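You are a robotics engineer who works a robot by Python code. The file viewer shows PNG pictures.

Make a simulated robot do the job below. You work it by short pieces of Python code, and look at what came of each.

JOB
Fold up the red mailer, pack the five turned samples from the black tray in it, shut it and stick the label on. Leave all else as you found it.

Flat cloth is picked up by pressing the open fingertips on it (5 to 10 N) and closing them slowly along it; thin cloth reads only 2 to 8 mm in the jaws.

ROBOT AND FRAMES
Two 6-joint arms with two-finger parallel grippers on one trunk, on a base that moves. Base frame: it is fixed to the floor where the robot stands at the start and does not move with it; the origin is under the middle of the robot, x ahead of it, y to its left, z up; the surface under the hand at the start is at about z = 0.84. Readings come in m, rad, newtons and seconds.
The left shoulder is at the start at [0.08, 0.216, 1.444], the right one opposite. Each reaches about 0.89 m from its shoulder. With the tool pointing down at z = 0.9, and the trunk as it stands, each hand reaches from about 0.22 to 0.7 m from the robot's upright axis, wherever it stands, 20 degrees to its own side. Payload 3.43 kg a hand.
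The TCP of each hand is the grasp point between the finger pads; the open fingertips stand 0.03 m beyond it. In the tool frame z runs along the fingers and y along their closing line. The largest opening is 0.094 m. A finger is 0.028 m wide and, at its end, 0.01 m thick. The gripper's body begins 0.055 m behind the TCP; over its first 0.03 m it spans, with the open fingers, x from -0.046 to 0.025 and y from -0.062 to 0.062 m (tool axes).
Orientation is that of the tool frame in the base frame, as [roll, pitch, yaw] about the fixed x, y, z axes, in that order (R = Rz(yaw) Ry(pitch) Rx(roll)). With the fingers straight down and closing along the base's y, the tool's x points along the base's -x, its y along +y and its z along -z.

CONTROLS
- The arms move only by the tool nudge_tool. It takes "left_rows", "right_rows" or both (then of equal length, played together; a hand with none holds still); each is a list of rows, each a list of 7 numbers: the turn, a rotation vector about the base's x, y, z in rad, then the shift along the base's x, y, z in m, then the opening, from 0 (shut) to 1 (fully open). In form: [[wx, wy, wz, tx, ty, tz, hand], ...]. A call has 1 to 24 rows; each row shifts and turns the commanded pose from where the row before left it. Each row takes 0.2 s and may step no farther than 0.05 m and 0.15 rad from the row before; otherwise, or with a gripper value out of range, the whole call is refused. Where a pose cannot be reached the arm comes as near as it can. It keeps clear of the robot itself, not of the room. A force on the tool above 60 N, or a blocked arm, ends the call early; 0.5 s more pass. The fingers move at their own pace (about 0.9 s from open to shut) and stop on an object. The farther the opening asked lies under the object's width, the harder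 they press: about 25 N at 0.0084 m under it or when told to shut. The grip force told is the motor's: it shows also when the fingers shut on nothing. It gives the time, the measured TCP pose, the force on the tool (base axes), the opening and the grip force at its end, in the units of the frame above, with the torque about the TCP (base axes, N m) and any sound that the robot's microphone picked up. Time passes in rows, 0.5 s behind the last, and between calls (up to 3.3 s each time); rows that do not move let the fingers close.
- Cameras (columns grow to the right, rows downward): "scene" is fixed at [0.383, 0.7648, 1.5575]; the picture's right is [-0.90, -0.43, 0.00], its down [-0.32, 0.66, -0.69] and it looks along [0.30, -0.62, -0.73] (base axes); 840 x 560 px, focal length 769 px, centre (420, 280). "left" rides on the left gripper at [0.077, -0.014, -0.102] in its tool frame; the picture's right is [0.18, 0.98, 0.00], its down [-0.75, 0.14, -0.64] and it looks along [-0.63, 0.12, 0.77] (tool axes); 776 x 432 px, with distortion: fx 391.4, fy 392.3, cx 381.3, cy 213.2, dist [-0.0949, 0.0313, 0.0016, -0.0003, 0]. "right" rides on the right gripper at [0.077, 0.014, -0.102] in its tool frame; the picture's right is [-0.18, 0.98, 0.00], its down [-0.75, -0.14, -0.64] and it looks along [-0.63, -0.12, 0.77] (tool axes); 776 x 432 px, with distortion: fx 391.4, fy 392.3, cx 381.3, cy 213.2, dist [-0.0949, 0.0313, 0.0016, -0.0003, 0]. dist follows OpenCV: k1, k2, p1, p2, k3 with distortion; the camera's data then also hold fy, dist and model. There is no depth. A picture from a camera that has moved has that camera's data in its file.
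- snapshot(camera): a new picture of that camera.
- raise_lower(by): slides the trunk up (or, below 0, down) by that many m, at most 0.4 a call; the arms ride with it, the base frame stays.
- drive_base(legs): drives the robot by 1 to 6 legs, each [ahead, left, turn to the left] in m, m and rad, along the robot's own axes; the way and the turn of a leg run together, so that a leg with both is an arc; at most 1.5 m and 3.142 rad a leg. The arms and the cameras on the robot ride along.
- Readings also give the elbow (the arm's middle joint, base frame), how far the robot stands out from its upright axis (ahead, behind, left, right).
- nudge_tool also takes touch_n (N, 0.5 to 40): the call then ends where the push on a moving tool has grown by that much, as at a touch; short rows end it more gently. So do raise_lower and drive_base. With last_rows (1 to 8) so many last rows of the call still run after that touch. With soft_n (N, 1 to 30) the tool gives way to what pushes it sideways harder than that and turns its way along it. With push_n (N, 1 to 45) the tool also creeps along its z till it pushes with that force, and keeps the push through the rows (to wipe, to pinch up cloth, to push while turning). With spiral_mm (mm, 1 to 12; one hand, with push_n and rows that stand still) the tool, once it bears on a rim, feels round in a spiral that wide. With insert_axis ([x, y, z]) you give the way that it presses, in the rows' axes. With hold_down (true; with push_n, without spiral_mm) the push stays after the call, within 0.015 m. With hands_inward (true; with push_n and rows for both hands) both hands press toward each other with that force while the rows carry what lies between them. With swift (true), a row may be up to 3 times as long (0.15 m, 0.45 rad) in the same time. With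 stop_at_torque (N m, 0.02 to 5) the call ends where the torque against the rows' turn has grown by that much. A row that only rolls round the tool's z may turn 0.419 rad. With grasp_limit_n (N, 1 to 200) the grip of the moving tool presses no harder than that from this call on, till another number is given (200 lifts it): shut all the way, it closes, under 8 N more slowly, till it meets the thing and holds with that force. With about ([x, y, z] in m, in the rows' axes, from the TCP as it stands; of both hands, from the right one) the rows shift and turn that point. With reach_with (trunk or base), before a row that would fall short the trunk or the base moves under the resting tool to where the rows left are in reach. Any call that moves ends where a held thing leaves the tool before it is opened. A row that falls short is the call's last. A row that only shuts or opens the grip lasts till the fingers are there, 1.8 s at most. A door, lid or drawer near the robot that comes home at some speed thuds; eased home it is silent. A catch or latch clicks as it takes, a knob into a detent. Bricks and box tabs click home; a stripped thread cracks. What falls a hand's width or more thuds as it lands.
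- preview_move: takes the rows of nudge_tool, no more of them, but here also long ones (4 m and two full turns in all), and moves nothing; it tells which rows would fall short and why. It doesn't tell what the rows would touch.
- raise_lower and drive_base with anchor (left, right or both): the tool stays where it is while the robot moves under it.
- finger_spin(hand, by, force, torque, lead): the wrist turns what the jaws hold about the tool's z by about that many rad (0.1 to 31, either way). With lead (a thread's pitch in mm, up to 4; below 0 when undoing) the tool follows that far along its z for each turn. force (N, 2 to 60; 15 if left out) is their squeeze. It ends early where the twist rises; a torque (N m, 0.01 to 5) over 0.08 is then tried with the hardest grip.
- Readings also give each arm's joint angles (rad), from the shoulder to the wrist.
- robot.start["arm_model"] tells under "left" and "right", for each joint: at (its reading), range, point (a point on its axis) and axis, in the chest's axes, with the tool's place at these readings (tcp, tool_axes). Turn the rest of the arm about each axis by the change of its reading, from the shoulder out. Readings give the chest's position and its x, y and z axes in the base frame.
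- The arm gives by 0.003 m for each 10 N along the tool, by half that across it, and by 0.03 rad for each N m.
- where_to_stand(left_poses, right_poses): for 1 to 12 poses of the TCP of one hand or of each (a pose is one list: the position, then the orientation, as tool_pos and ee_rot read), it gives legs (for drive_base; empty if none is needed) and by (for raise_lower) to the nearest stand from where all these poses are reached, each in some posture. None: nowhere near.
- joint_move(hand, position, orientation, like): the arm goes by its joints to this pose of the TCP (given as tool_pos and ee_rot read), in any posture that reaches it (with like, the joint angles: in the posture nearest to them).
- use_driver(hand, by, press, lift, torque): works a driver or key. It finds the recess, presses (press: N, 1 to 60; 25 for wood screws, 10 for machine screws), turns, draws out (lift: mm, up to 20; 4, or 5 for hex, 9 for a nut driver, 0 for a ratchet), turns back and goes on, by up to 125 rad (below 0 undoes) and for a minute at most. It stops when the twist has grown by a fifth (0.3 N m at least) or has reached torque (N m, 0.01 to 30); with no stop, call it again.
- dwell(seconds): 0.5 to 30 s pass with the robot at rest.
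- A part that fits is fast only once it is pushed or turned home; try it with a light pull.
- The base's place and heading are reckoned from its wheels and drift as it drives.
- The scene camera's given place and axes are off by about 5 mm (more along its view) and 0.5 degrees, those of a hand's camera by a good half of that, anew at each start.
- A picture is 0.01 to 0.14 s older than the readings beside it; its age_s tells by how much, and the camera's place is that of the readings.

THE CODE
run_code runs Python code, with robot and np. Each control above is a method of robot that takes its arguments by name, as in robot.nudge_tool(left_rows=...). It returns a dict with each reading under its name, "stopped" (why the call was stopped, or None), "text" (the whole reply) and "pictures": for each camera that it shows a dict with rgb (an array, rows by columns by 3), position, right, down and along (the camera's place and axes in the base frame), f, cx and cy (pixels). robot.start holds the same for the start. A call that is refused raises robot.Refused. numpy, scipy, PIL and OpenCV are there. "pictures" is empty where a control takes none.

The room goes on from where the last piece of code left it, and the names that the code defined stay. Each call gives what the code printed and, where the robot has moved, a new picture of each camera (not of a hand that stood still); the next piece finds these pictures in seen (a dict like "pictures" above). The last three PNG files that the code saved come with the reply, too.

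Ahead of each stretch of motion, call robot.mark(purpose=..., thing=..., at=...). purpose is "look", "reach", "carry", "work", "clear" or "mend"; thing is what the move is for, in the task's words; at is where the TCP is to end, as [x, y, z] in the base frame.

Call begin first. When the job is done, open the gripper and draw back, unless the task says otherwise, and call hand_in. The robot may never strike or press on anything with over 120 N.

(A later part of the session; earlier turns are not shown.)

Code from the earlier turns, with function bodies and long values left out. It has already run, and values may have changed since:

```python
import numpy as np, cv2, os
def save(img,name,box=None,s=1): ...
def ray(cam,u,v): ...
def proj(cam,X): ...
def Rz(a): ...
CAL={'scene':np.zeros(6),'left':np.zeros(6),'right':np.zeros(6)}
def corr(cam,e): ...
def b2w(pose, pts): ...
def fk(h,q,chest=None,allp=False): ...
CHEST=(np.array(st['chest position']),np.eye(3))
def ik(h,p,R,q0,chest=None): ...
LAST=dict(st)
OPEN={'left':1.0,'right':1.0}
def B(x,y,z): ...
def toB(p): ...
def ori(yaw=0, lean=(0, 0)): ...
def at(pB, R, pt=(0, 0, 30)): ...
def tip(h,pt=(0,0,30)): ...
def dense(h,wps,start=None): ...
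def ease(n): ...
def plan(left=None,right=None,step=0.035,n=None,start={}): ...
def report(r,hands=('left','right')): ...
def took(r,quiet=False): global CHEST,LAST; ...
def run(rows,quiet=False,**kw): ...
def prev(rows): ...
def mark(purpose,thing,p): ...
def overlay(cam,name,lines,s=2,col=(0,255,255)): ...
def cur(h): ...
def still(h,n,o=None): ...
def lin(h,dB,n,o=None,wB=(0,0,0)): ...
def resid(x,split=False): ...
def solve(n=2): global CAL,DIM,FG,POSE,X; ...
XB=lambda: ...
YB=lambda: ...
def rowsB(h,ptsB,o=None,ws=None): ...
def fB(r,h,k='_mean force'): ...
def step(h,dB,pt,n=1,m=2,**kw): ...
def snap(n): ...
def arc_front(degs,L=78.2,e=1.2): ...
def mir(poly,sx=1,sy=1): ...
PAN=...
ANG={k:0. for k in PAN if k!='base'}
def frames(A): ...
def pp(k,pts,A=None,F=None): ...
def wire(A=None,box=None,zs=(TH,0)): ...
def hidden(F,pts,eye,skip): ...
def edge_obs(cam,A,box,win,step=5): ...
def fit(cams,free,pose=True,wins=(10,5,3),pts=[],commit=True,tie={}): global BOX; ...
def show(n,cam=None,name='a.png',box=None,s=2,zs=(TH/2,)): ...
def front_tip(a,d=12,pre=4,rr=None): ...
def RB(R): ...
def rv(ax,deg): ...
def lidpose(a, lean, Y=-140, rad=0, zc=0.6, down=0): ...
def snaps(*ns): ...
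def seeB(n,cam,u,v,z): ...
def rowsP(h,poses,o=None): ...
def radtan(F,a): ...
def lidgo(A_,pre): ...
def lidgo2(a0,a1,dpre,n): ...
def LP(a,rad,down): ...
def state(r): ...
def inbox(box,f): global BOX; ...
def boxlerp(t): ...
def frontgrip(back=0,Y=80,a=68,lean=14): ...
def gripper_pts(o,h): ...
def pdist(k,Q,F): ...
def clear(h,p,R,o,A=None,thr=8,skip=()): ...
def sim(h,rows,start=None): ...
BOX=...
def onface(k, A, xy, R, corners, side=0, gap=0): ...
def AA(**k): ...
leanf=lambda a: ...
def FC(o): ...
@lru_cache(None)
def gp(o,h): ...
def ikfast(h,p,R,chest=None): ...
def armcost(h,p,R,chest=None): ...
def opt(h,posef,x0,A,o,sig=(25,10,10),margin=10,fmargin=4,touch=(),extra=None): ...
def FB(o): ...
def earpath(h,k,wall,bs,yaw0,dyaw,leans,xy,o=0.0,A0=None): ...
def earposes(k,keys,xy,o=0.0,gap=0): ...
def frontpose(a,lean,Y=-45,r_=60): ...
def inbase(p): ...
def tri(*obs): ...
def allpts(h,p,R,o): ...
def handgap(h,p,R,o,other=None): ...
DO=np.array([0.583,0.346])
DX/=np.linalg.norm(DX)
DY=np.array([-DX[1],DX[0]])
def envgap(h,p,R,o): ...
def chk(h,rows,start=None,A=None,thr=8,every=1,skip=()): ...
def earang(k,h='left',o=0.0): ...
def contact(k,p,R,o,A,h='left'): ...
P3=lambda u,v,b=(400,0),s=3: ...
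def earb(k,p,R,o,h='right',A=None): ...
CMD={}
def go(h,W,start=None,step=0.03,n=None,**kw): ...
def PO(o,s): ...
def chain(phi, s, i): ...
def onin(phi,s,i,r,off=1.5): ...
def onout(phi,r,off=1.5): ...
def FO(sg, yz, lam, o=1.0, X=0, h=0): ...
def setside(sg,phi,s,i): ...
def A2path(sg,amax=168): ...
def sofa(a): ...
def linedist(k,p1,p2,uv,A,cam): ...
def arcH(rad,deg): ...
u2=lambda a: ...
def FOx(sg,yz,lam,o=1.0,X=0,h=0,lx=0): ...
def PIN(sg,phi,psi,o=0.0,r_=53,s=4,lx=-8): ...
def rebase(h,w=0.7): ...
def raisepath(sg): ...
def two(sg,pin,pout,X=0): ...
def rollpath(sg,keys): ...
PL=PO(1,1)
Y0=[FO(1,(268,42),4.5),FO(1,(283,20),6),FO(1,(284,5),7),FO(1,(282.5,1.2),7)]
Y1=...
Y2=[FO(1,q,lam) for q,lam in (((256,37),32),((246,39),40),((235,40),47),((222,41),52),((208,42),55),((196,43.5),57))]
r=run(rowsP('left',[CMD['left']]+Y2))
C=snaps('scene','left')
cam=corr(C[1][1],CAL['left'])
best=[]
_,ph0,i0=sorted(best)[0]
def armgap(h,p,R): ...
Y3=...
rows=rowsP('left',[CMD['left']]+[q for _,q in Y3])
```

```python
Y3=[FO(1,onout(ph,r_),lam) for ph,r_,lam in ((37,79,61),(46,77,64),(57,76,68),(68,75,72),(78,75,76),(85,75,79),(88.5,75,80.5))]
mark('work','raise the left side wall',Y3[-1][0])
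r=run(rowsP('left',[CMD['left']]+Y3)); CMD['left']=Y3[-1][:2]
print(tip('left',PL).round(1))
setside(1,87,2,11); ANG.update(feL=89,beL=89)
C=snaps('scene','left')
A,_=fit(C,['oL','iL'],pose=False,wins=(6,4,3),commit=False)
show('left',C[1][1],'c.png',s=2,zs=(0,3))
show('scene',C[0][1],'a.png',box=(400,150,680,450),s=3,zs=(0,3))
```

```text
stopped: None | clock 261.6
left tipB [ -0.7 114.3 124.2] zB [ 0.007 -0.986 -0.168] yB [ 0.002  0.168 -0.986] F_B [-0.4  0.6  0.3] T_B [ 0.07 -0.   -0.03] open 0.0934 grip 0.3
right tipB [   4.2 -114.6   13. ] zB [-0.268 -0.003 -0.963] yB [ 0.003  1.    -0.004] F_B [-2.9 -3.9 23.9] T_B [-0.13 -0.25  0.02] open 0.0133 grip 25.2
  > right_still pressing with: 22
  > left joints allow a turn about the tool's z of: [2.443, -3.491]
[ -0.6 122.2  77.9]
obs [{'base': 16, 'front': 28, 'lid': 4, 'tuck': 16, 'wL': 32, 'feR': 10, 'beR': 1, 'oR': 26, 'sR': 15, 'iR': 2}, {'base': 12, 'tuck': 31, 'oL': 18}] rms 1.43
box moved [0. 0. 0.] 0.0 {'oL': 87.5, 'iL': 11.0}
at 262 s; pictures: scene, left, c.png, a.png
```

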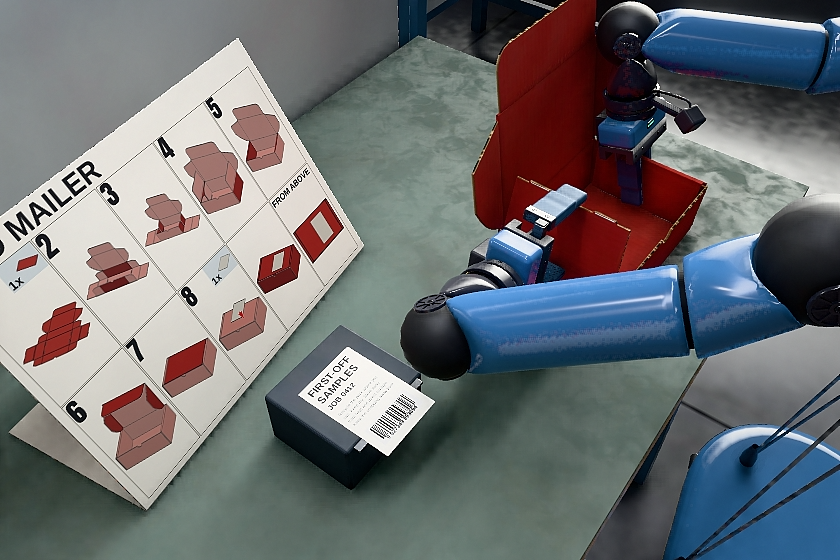

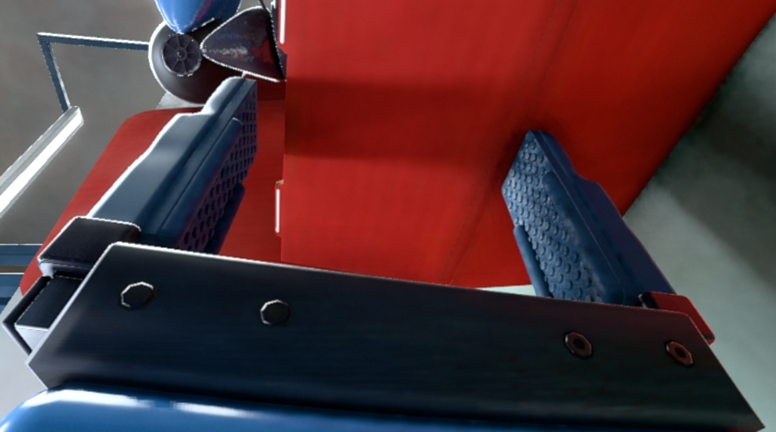

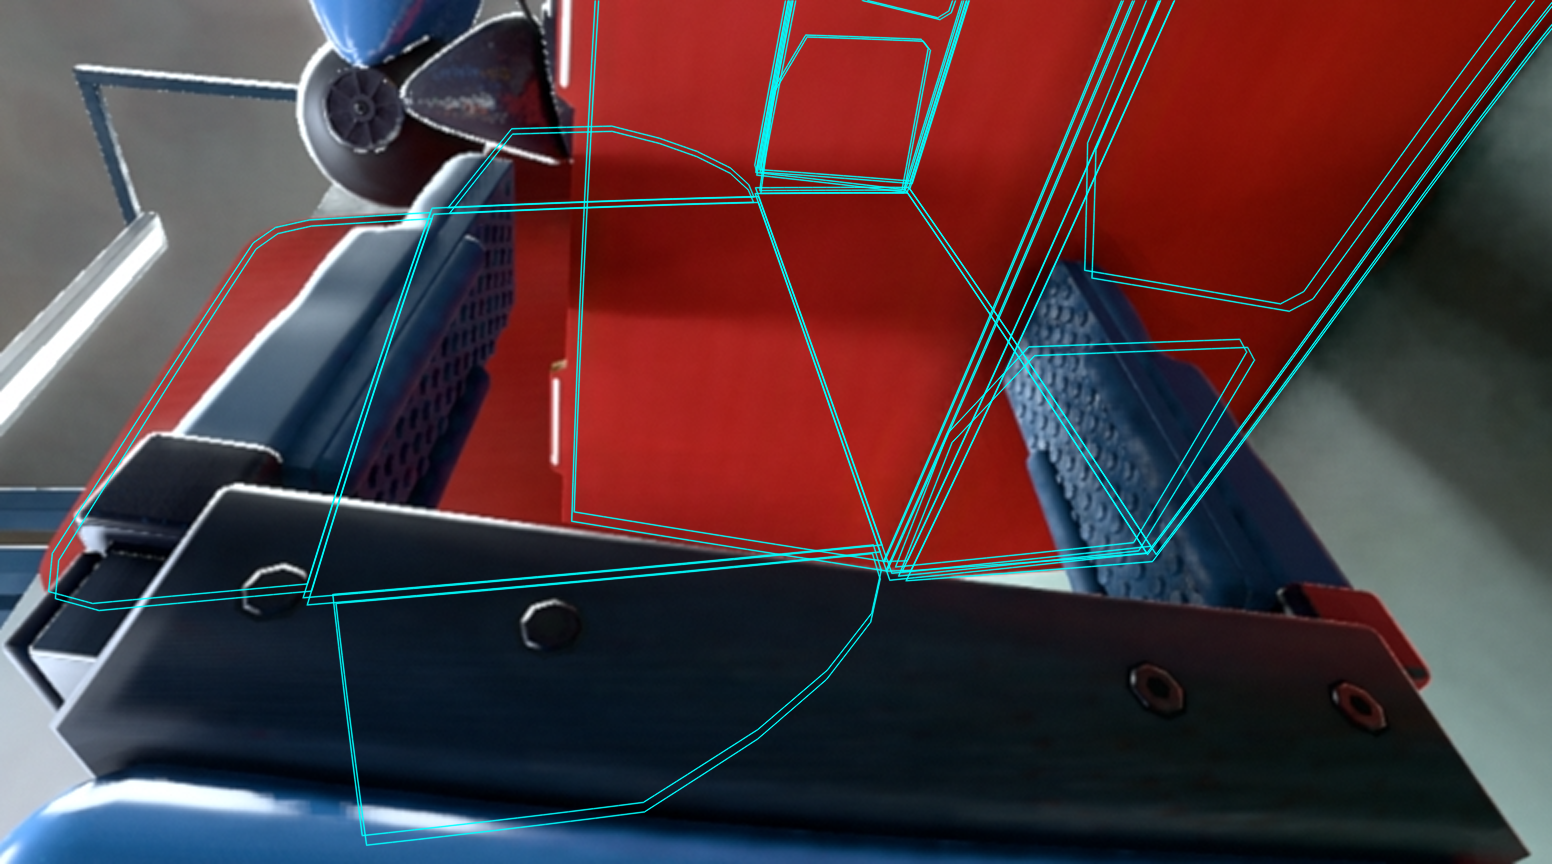

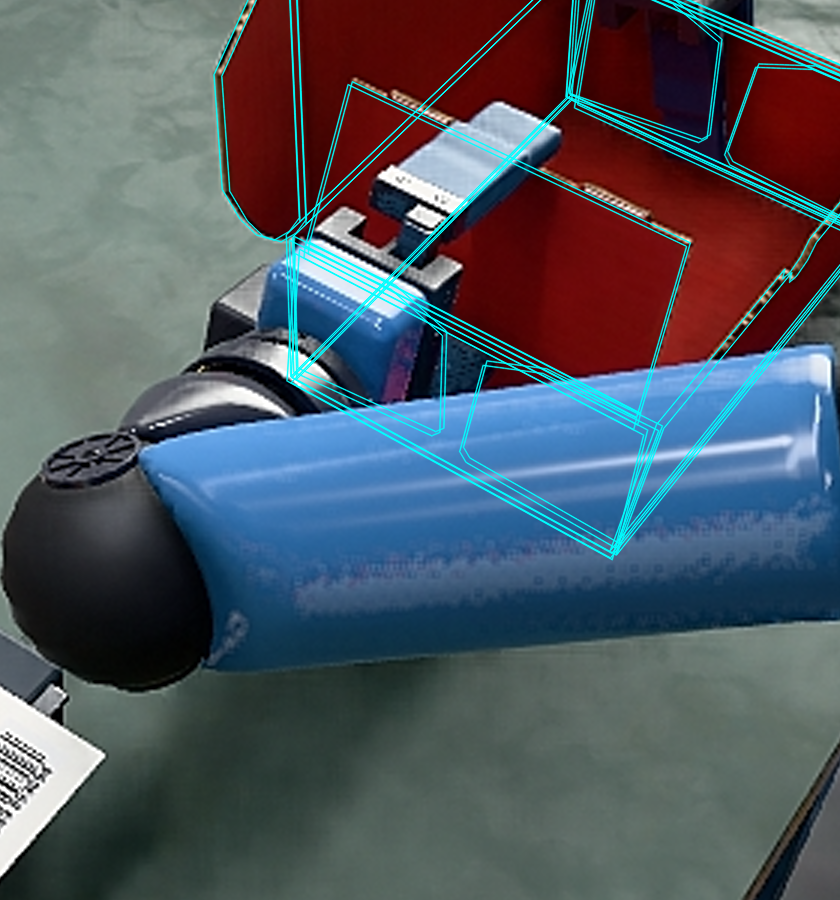

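```python
import inspect
cams=dict(snaps('scene','left','right'))
show('scene',cams['scene'],'a.png',box=(200,100,700,480),s=2)
show('left',cams['left'],'b.png',s=2)
save(cams['right']['rgb'],'c.png',s=1)
print(tip('left'),tip('left',(0,47,30)),tip('left',(0,-47,30)))
p,R=CMD['left']; print(toB(p+R@np.array([0,47,30])/1000),toB(p+R@np.array([0,-47,30])/1000))
print(LAST['text'])
```

```text
[ -0.6535 114.3023 124.2278] [ -0.5549 122.2189  77.8994] [ -0.7522 106.3856 170.5561]
[ -0.     121.4628  76.435 ] [ -0.     105.9483 169.1459]
clock: 261.6
left_tool_pos: [0.5161, 0.1611, 0.9696]
left_ee_rot: [-1.74, 0.004, 2.934]
left_force: [-0.3, 0.7, 0.3]
left_ft_torque: [0.07, -0.02, -0.03]
left_opening: 0.0934
left_finger_force: 0.3
left_joint angles: [0.291, 0.541, 0.0, 0.656, 1.208, -1.958, -0.489]
left_elbow: [0.2872, 0.2782, 1.1533]
right_tool_pos: [0.4741, -0.0938, 0.8825]
right_ee_rot: [-3.137, -0.272, 2.923]
right_force: [-3.7, -3.2, 23.9]
right_still pressing with: 22
right_ft_torque: [-0.18, -0.22, 0.02]
right_opening: 0.0133
right_finger_force: 25.2
right_joint angles: [-0.241, 0.307, 0.0, 1.278, 0.12, -1.831, 0.475]
right_elbow: [0.2212, -0.1806, 1.1114]
left joints allow a turn about the tool's z of: [2.443, -3.491]
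trunk travel left (down, up): [-0.776, 0.064]
robot x, y, heading: [0.0005, 0.0006, 0.002]
stands out: [0.615, 0.332, 0.41, 0.304]
chest position: [-0.0034, -0.0003, 1.444]
chest axes: [[1.0, -0.0001, 0.0024], [0.0001, 1.0, -0.0002], [-0.0024, 0.0002, 1.0]]
at 262 s; pictures: a.png, b.png, c.png
```

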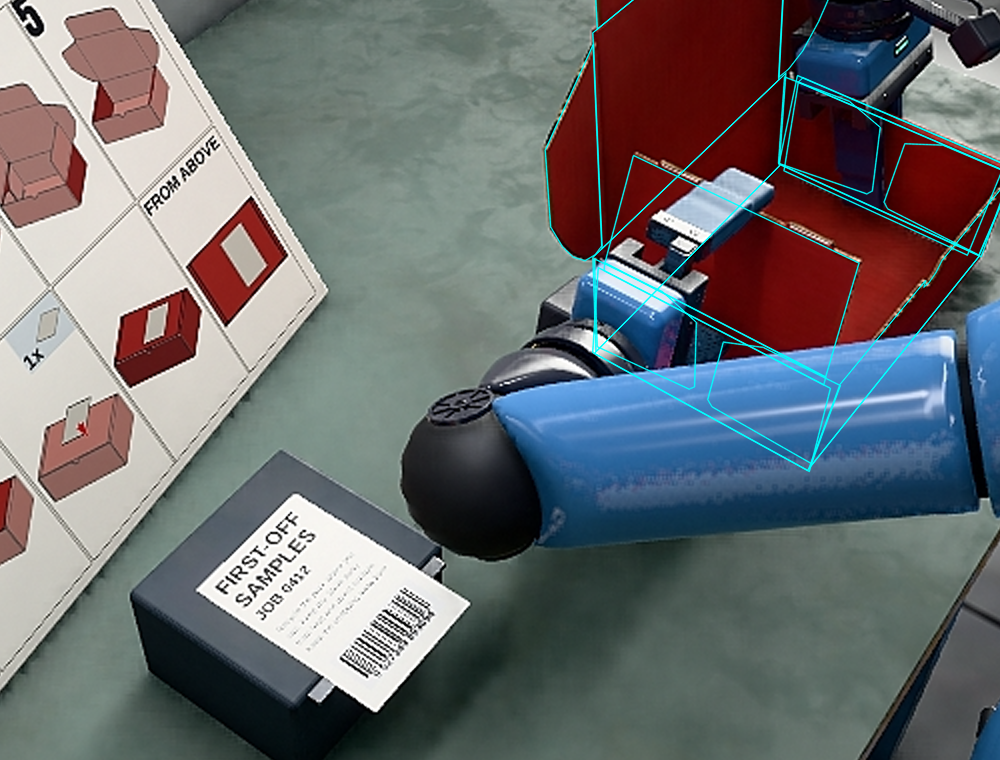

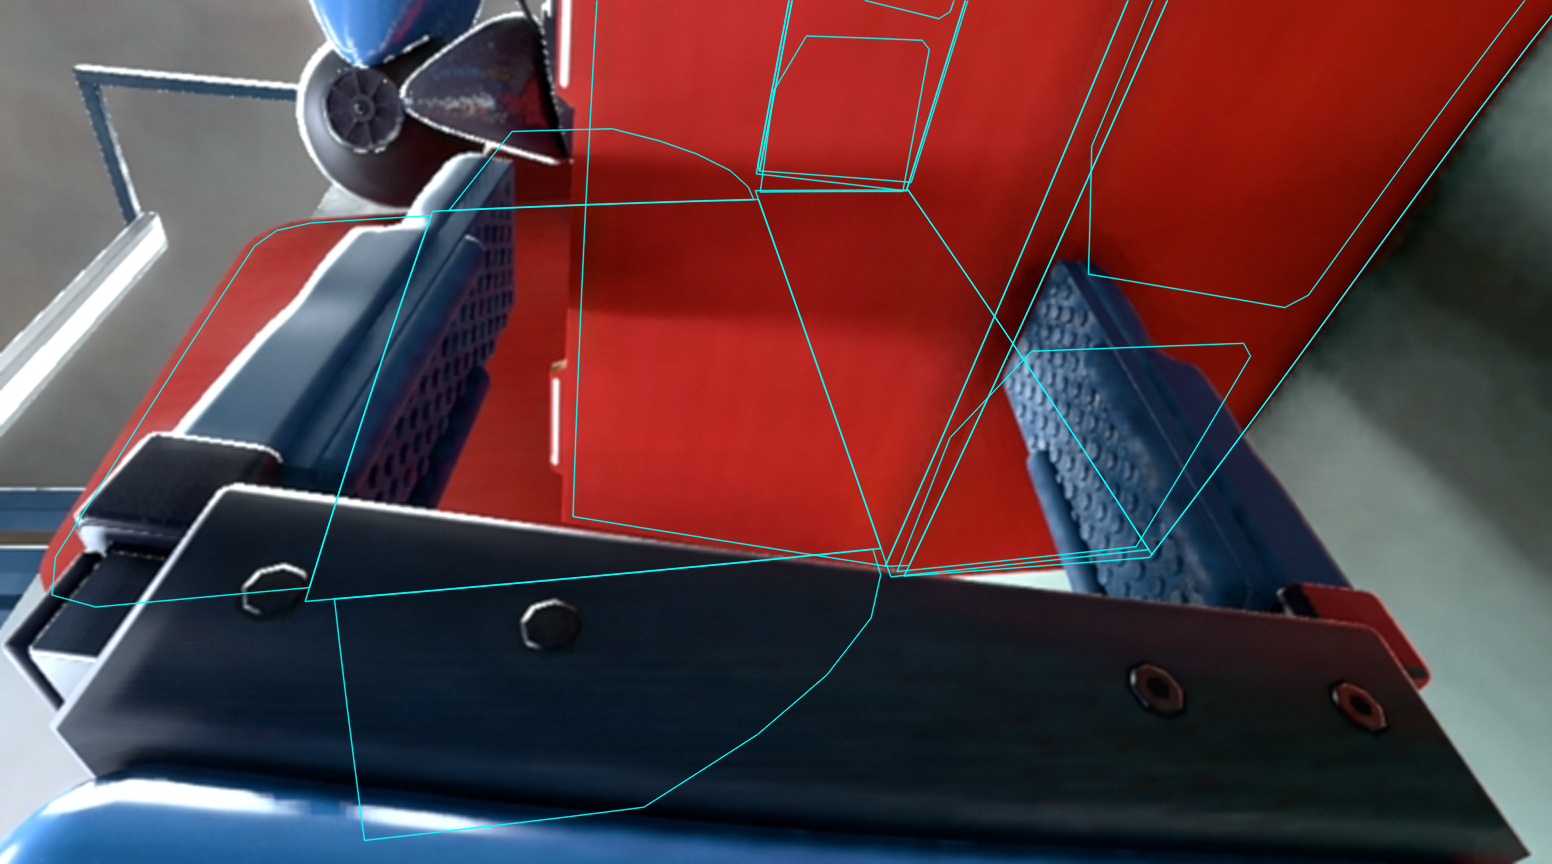

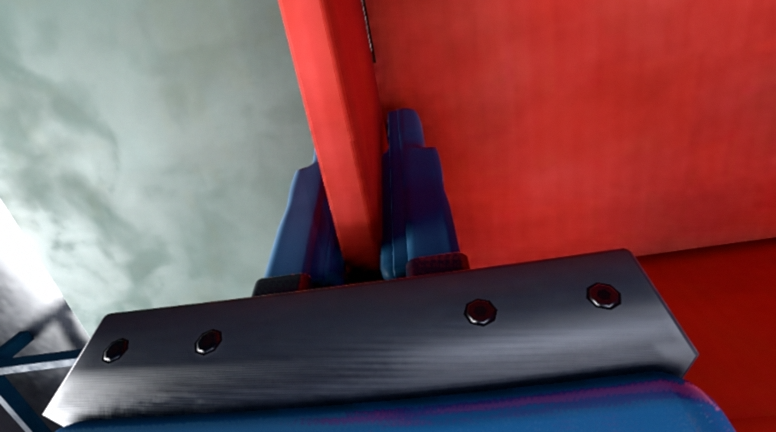

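```python
A,bx=fit([('scene',cams['scene']),('left',cams['left'])],['oL','iL'],pose=False,commit=False)
print(PAN['iL'] if 'iL' in PAN else PAN.keys())
p,R=cur('left')
for a in (ANG,A):
    F=frames(a)
    S1,S2,t,n=chain(a['oL'],a['sL'],a['iL']); e=S2+75*t+1.5*n
    q=R.T@(B(0,*e)-p)*1000; print(e.round(1),'tool',q.round(1))
for lam in (80.5,82,84,86):
    q=FO(1,(121.5,76.4),lam,0.85); k=ikfast('left',q[0],q[1]); print(lam,k['q6'],k['D'])
for lam in (82,84,86):
    q=FO(1,(121.5,76.4),lam,0.85)
    prev(rowsP('left',[CMD['left'],q]))
print(robot.start['arm_model']['left'])
```

```text
obs [{'base': 16, 'front': 28, 'lid': 6, 'tuck': 17, 'wL': 32, 'oL': 1, 'sL': 3, 'feR': 10, 'beR': 2, 'oR': 26, 'sR': 16, 'iR': 2}, {'base': 13, 'back': 5, 'tuck': 31, 'beL': 5, 'oL': 14}] rms 1.66
box moved [0. 0. 0.] 0.0 {'oL': 123.5, 'iL': 11.0}
('sL', (0, 202.6), (0, 1), [(73.7, 202.6), (70.5, 279.1), (-70.5, 279.1), (-73.7, 202.6)])
[110.7 160.1] tool [ -0.7 -36.   27.6]
[ 17.8 124.7] tool [ -0.  -16.7 125. ]
80.5 1.9379149127915454 0.6757326926684454
82 1.9317930190726067 0.6803996742197639
84 1.9178917708733634 0.6866253114859586
86 1.940398460942521 0.6928474240234627
preview: every row is in reach
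preview: every row is in reach
preview: left hand would fall short: row 1 (row 1: the arm is stretched; short by 0.004 m and 0.035 rad; the last pose is in reach with the trunk moved by -0.35 m; with reach_with the robot looks for a place from which the rows are in reach)
{'at': [0.01902, 0.52081, 0.0, 1.4769, 0.0, -1.99753, -0.01902], 'range': [[-1.8675, 1.8675], [-1.15192, 2.16421], [0.0, 0.0], [0.03491, 2.56563], [-2.86234, 2.86234], [-2.00713, 2.00713], [-3.00197, 3.00197]], 'point': [[0.0796, 0.2156, 0.1021], [0.0797, 0.2156, 0.0002], [0.1338, 0.2167, -0.0941], [0.2921, 0.2197, -0.2957], [0.3999, 0.2217, -0.2873], [0.5964, 0.2255, -0.1979], [0.5965, 0.2255, -0.2679]], 'axis': [[-0.0002, 0.0, 1.0], [0.0191, -0.9998, 0.0], [0.0, 0.0, 0.0], [0.0191, -0.9998, 0.0], [-0.91, -0.0174, -0.4142], [0.0191, -0.9998, 0.0], [-0.0003, -0.0001, 1.0]], 'slides': [False, False, False, False, False, False, False], 'tcp': [0.5965, 0.2255, -0.4029], 'tool_axes': [[-1.0, -0.0001, -0.0003], [-0.0001, 1.0, 0.0001], [0.0003, 0.0001, -1.0]]}
at 262 s; pictures: scene
```

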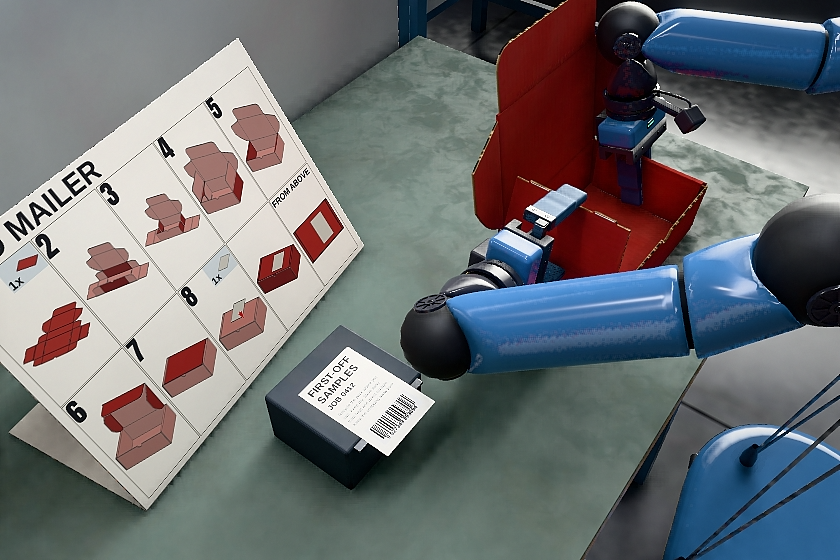

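```python
cs=corr(cams['scene'],CAL['scene']); cl=corr(cams['left'],CAL['left'])
save(cams['scene']['rgb'],'a.png',box=(500,160,650,260),s=8)
save(cams['left']['rgb'],'b.png',box=(180,40,340,280),s=4)
```

```text
at 262 s; pictures: a.png, b.png
```

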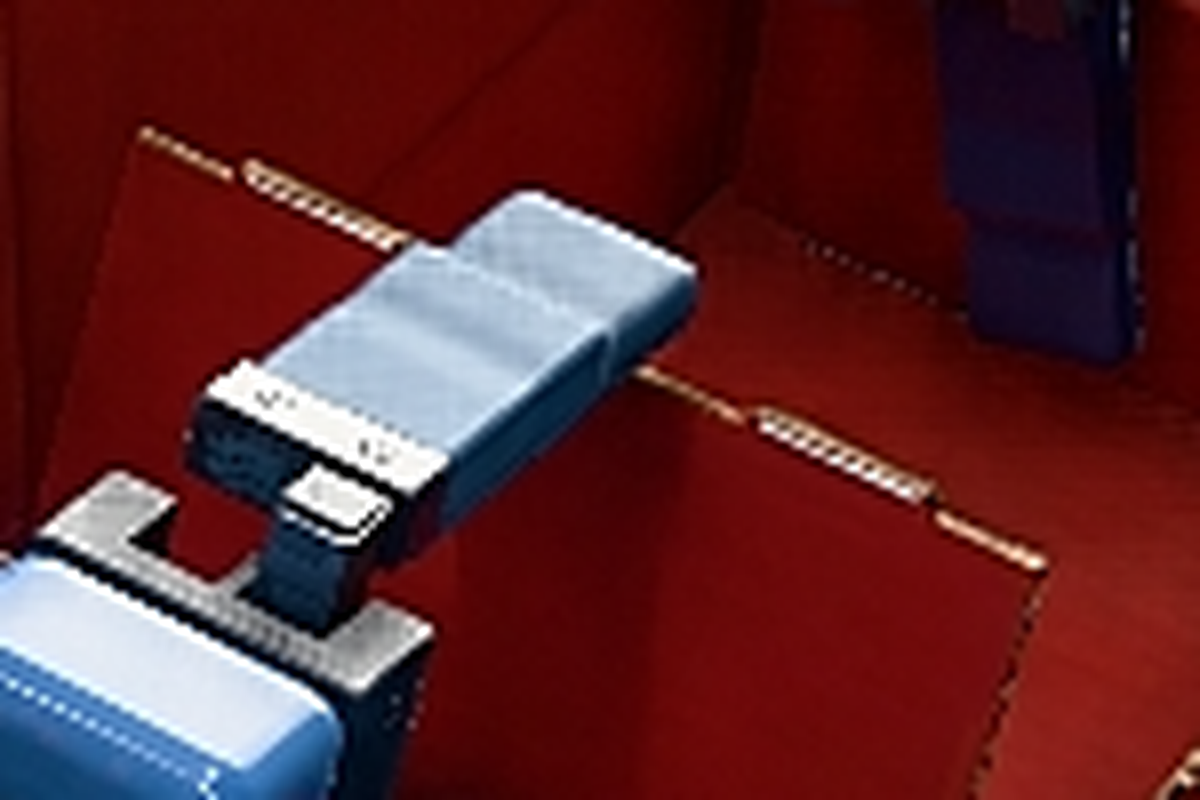

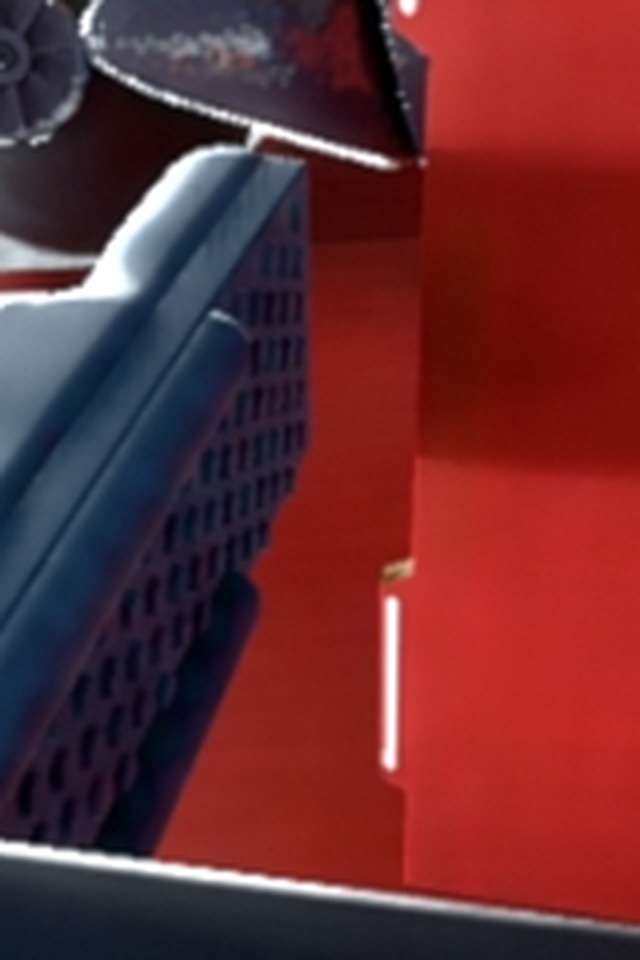

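```python
def yzline(c,uvs):
    out=[]
    for u,v in uvs:
        o,d=ray(c,u,v); oB=toB(o); dB=d@Rz(BOX[3]); out.append((oB[1:],dB[1:]/np.linalg.norm(dB[1:])))
    return out
L1=yzline(cs,[(500+190/8-.5,160+153/8-.5),(500+690/8-.5,160+396/8-.5),(500+990/8-.5,160+541/8-.5)])
L2=yzline(cl,[(180+425/4-.5,40+180/4-.5),(180+416/4-.5,40+500/4-.5),(180+406/4-.5,40+830/4-.5)])
for a in L1:
    for b in L2:
        t=np.linalg.solve(np.c_[a[1],-b[1]],b[0]-a[0]); e=a[0]+t[0]*a[1]; print(e.round(1),(R.T@(B(0,*e)-p)*1000).round(1),end=' | ')
    print()
# finger pad edge in the left picture
print(proj(cl,[p+R@np.array([x,-46.7,30])/1000 for x in(-14,0,14)]), (180+305/4,40+165/4),(180+308/4,40+460/4))
```

```text
[108.7 163.8] [ -0.7 -39.9  28.9] | [108.5 163.6] [ -0.7 -39.8  29.1] | [108.6 163.7] [ -0.7 -39.9  28.9] | 
[109.6 163.8] [ -0.8 -39.8  28. ] | [109.4 163.6] [ -0.7 -39.6  28.3] | [109.5 163.7] [ -0.8 -39.7  28.1] | 
[109.9 163.8] [ -0.8 -39.7  27.7] | [109.7 163.6] [ -0.8 -39.6  27.9] | [109.9 163.7] [ -0.8 -39.7  27.7] | 
[[265.7263 149.3642]
 [265.9158 115.5559]
 [266.3011  77.5459]] (256.25, 81.25) (257.0, 155.0)
at 262 s; pictures: none, as the robot has not moved
```

```python
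W0=[FO(1,(121.2,76.4),83.5,1.0),FO(1,(121,76.4),83.5,0.93),FO(1,(121,76.4),83.5,0.84),FO(1,(121,76.4),82.5,0.74)]
W1=rollpath(1,[(104,2,58,121,79.5),(111,2,58,121,73.5),(119,2,58,121,67)])
rows=rowsP('left',[CMD['left']]+W0+W1); prev(rows)
for q in W0+W1:
    k=ikfast('left',q[0],q[1]); print(toB(q[0]+q[1]@np.array([0,-47*q[2],30])/1000).round(1),toB(q[0]+q[1]@np.array([0,47*q[2],30])/1000).round(1),round(q[2],2),round(k['D'],3),round(k['q6'],3),envgap('left',*q))
```

```text
104 [107. 143.] 65 79 79.5
111 [100. 141.] 69 74 73.5
119 [ 92. 138.] 70 73 67.0
preview: every row is in reach
[ -0.  110.6 169.8] [ -0.  121.2  76.4] 1.0 0.68 1.951 (25, 159)
[ -0.  111.1 163.3] [  0.  121.   76.4] 0.93 0.682 1.936 (22, 159)
[ -0.  112.1 154.9] [  0.  121.   76.4] 0.84 0.685 1.911 (18, 159)
[  0.  111.9 145.4] [  0.  121.   76.4] 0.74 0.685 1.899 (17, 159)
[  0.  106.7 142.7] [  0.  121.   65.4] 0.84 0.68 1.901 (23, 160)
[ -0.   99.9 140.8] [  0.  121.   69.4] 0.79 0.66 1.914 (48, 162)
[  0.   92.4 137.5] [  0.  121.   70.3] 0.78 0.641 1.906 (72, 164)
at 262 s; pictures: scene
```

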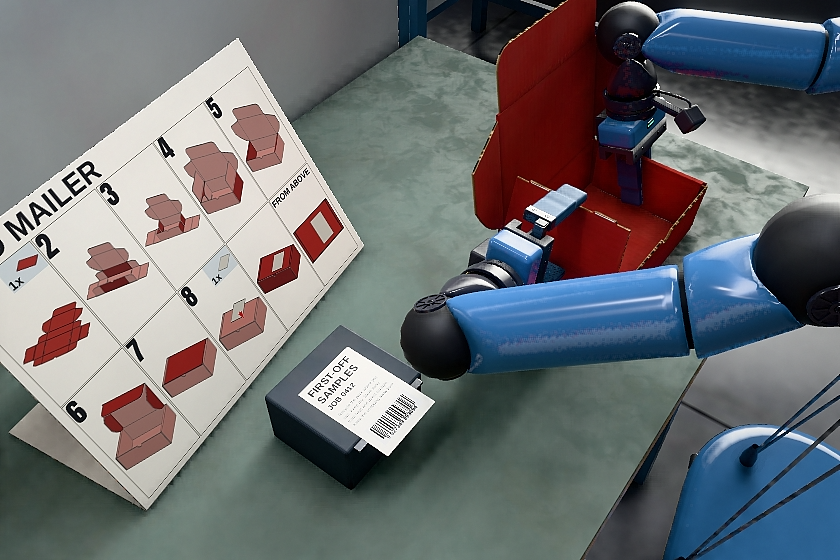

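```python
def roll2(sg,keys):
    out=[]
    for psi,s,r_,yo,zo in keys:
        pin=onin(89,s,psi-89-s,r_); q,o,l=two(sg,pin,(yo,zo)); out.append(q); print(psi,pin.round(),round(zo),round(o),round(l,1))
    return out
W1=roll2(1,[(104,2,58,121,75.5),(111,2,58,121,74.5),(119,2,58,121,73)])
mark('work','left inner wall of the red mailer',W1[-1][0])
r=run(rowsP('left',[CMD['left']]+W0+W1)); CMD['left']=W1[-1][:2] if not r['stopped'] else None
print(fB(r,'left'),fB(r,'right'),tip('left',(0,-47*OPEN['left'],30)),tip('left',(0,47*OPEN['left'],30)))
```

```text
104 [107. 143.] 76 69 78.0
111 [100. 141.] 74 70 72.3
119 [ 92. 138.] 73 71 66.1
stopped: None | clock 263.8
left tipB [ -0.  107.3 106.4] zB [ 0.001 -0.915 -0.404] yB [ 0.001  0.404 -0.915] F_B [-1.5  0.2  0.1] T_B [-0.04  0.01 -0.03] open 0.0702 grip 0.1
right tipB [   4.6 -114.4   13.2] zB [-0.268 -0.003 -0.963] yB [ 0.003  1.    -0.004] F_B [-1.  -3.2 24.1] T_B [-0.15  0.41 -0.01] open 0.0133 grip 24.7
  > right_still pressing with: 22
  > left joints allow a turn about the tool's z of: [2.618, -3.316]
[-1.47  0.19  0.1 ] [-1.04 -3.2  24.1 ] [ -0.0499  93.0518 138.7343] [  0.0087 121.5453  74.1638]
at 264 s; pictures: scene, left
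```

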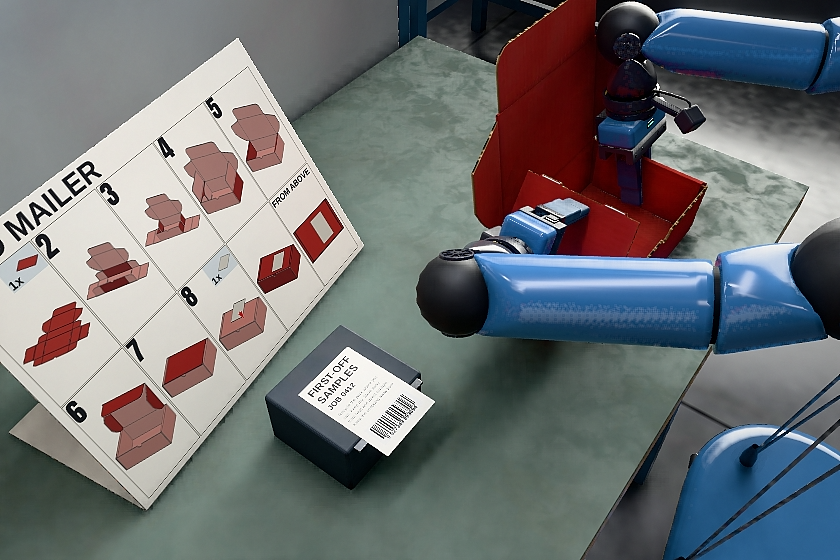

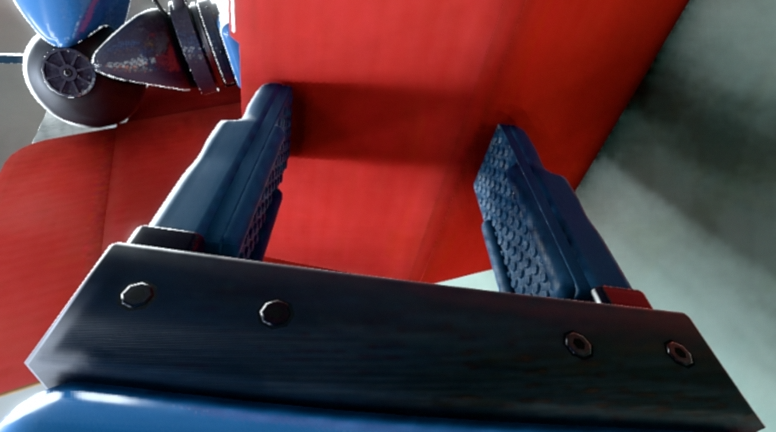

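```python
Wt=rollpath(1,[(162,4,60,120.8,36.5),(173,5,58,120,30),(186,7,58,119.6,23.5)])
W2=roll2(1,[(127,2,58,121,71.5),(135,2,58,121,70),(144,3,58,121,68),(153,3,58,121,65.5),(162,4,58,120.8,63),(173,5,58,120.2,60.5)])
rows=rowsP('left',[CMD['left']]+W2); prev(rows)
setside(1,89,2,28)
for q in W2:
    k=ikfast('left',q[0],q[1]); print(round(q[2],2),round(k['D'],3),round(k['q6'],3),handgap('left',*q),clear('left',*q,skip=('oL','sL','iL','feL','beL')))
```

```text
162 [ 62. 106.] 63 73 36.5
173 [62. 95.] 61 68 30.0
186 [61. 81.] 56 64 23.5
127 [ 86. 133.] 72 71 60.2
135 [ 79. 128.] 70 72 54.4
144 [ 73. 121.] 68 72 48.1
153 [ 68. 114.] 66 72 42.4
162 [ 64. 105.] 63 71 36.9
173 [62. 95.] 60 68 30.2
preview: every row is in reach
0.76 0.62 1.895 142.4 {}
0.76 0.605 1.884 135.4 {}
0.76 0.59 1.871 128.3 {}
0.76 0.578 1.858 122.7 {}
0.75 0.568 1.845 118.3 {}
0.72 0.558 1.829 114.9 {}
at 264 s; pictures: scene
```

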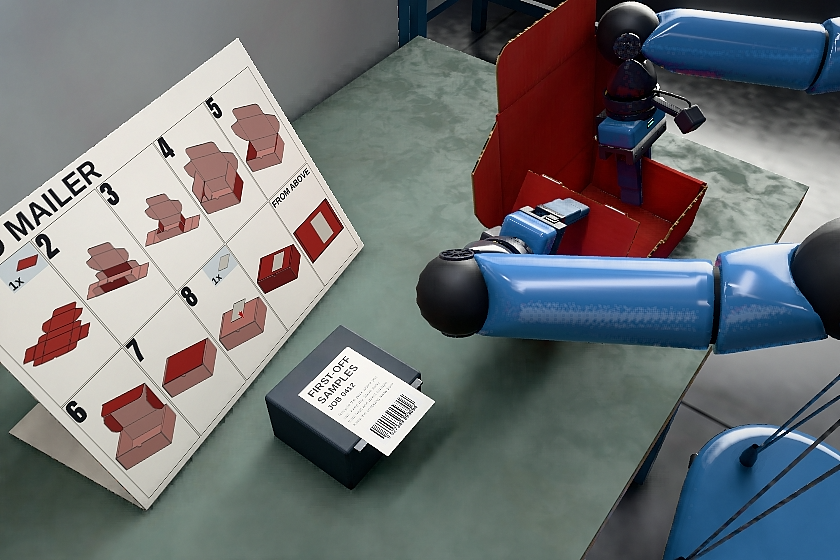

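```python
mark('work','left inner wall of the red mailer',W2[-1][0])
r=run(rowsP('left',[CMD['left']]+W2)); CMD['left']=W2[-1][:2] if not r['stopped'] else None
print(fB(r,'left'),fB(r,'right'),tip('left',(0,-47*OPEN['left'],30)),tip('left',(0,47*OPEN['left'],30)))
setside(1,89,5,79)
cams=dict(snaps('scene','left','right'))
show('scene',cams['scene'],'a.png',box=(400,80,760,330),s=3); show('left',cams['left'],'b.png',s=2)
```

```text
stopped: None | clock 265.5
left tipB [ 0.7 90.3 78.4] zB [ 0.008 -0.505 -0.863] yB [-0.001  0.863 -0.505] F_B [-0.3 -1.2  2.2] T_B [-0.1   0.02  0.01] open 0.0686 grip 0.1
right tipB [   4.6 -114.4   13.1] zB [-0.268 -0.002 -0.963] yB [ 0.003  1.    -0.003] F_B [-4.2 -4.6 22.9] T_B [-0.16 -0.77  0.  ] open 0.0133 grip 25.0
  > right_still pressing with: 22
  > left joints allow a turn about the tool's z of: [2.793, -2.967]
[-0.25 -1.18  2.2 ] [-4.22 -4.6  22.9 ] [ 0.7017 60.98   95.5185] [  0.6155 119.5537  61.2151]
at 266 s; pictures: scene, left, a.png, b.png
```

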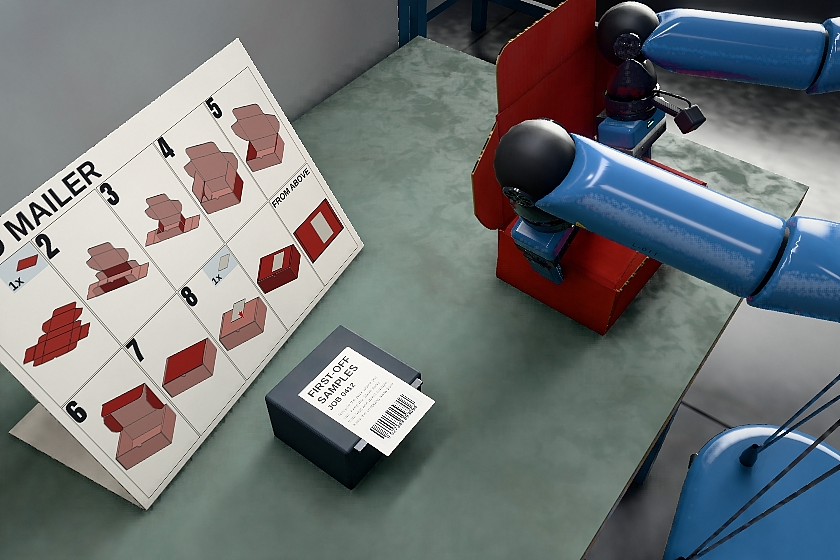

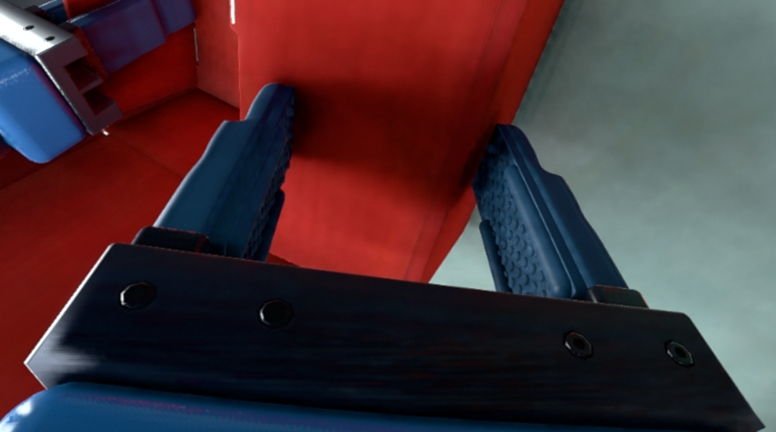

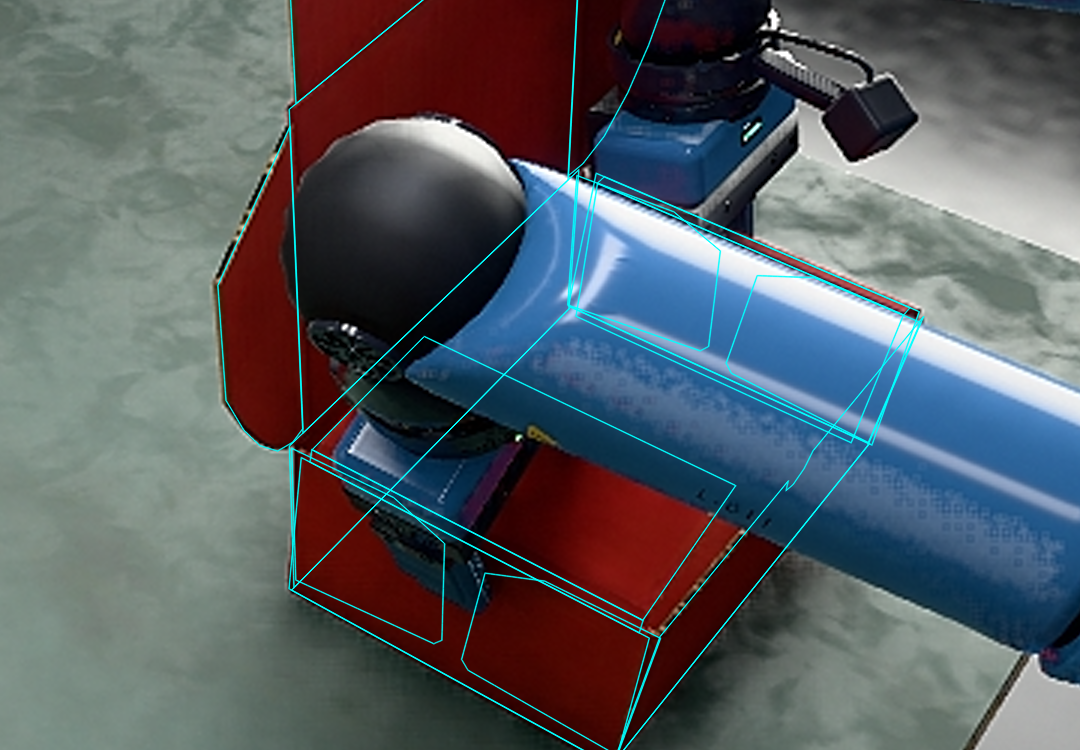

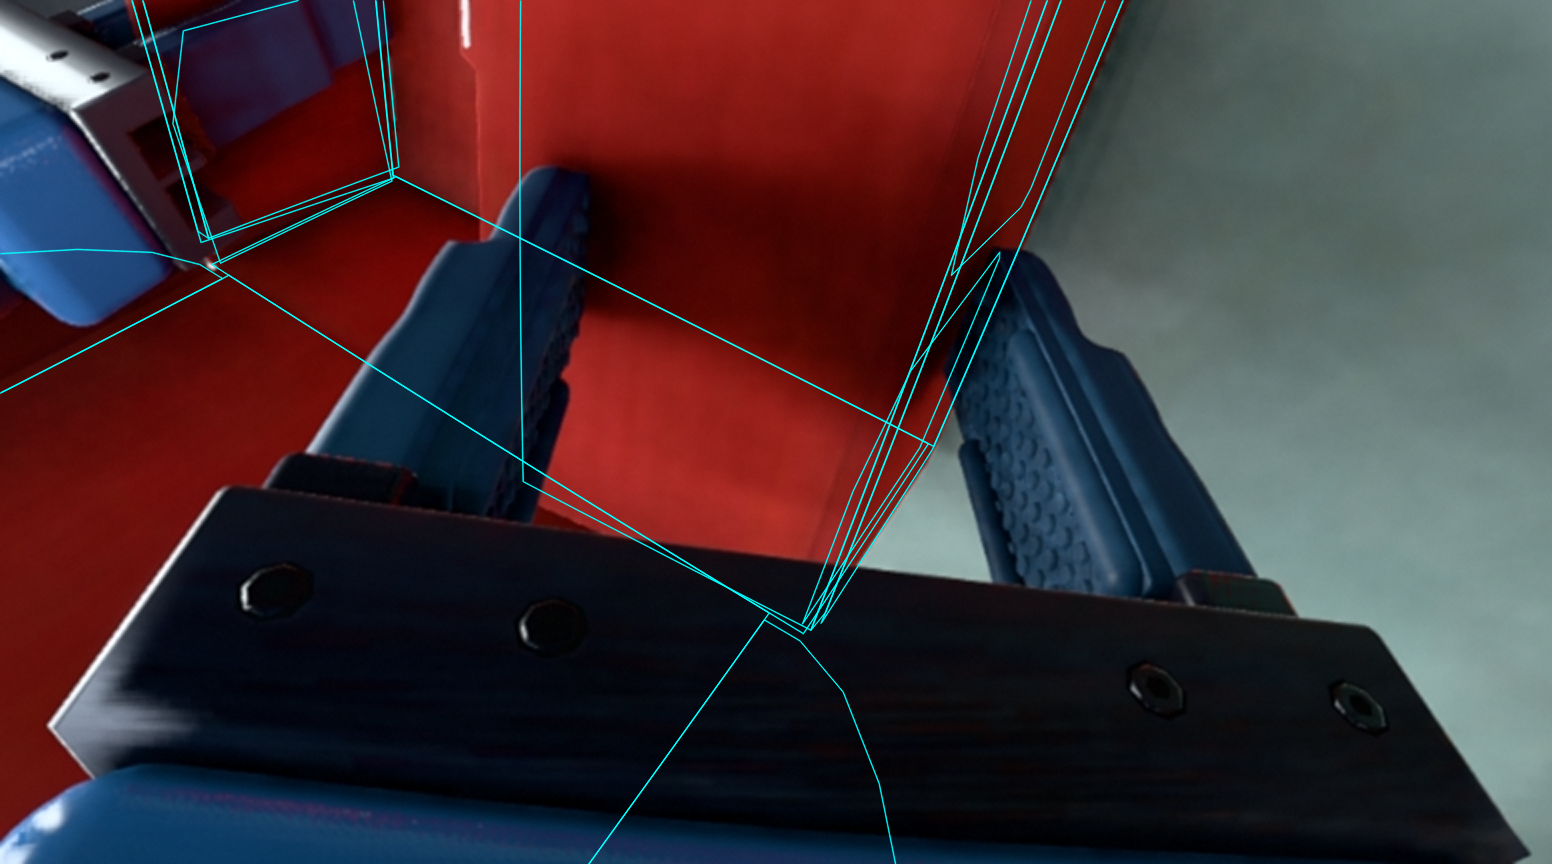

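```python
W3=rollpath(1,[(186,7,58,119.6,23.5),(200,10,58,119.3,17),(214,14,58,118.8,11.5),(228,18,58,118.5,7),(240,22,59,118.2,4),(249,33,60,118,2)])
rows=rowsP('left',[CMD['left']]+W3)
for q in W3:
    k=ikfast('left',q[0],q[1]); print(round(q[2],2),round(k['D'],3),round(k['q6'],3),handgap('left',*q),clear('left',*q,skip=('oL','sL','iL','feL','beL')))
print(robot.preview_move(**rows)['text'])
mark('work','left inner wall of the red mailer',W3[-1][0])
r=run(rows); CMD['left']=W3[-1][:2] if not r['stopped'] else None
print(fB(r,'left'),fB(r,'right'),tip('left',(0,-47*OPEN['left'],30)),tip('left',(0,47*OPEN['left'],30)))
setside(1,89,33,127)
cams=dict(snaps('scene','left','right'))
show('left',cams['left'],'b.png',s=2)
```

```text
186 [61. 81.] 56 64 23.5
200 [63. 68.] 50 59 17.0
214 [69. 55.] 45 51 11.5
228 [78. 44.] 39 41 7.0
240 [86. 35.] 33 32 4.0
249 [93. 30.] 29 25 2.0
0.68 0.551 1.807 114.5 {}
0.62 0.549 1.783 119.1 {}
0.54 0.549 1.757 121.9 {}
0.44 0.552 1.733 118.8 {}
0.34 0.555 1.713 118.3 {}
0.27 0.558 1.697 118.6 {}
every row is in reach
stopped: None | clock 267.1
left tipB [  1.2 108.   32.9] zB [ 0.01  -0.031 -0.999] yB [ 0.002  1.    -0.031] F_B [-1.3  7.6  8.9] T_B [0.04 0.1  0.  ] open 0.0265 grip 5.2
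right tipB [   4.7 -114.1   13.1] zB [-0.266 -0.003 -0.964] yB [ 0.003  1.    -0.004] F_B [-0.8 -5.  21.9] T_B [-0.16  0.22 -0.05] open 0.0133 grip 25.4
  > right_still pressing with: 22
  > left joints allow a turn about the tool's z of: [2.967, -2.967]
[-1.34  7.59  8.9 ] [-0.76 -4.98 21.9 ] [ 1.1805 95.5376 33.2658] [  1.2214 120.5246  32.4868]
at 267 s; pictures: scene, left, b.png
```

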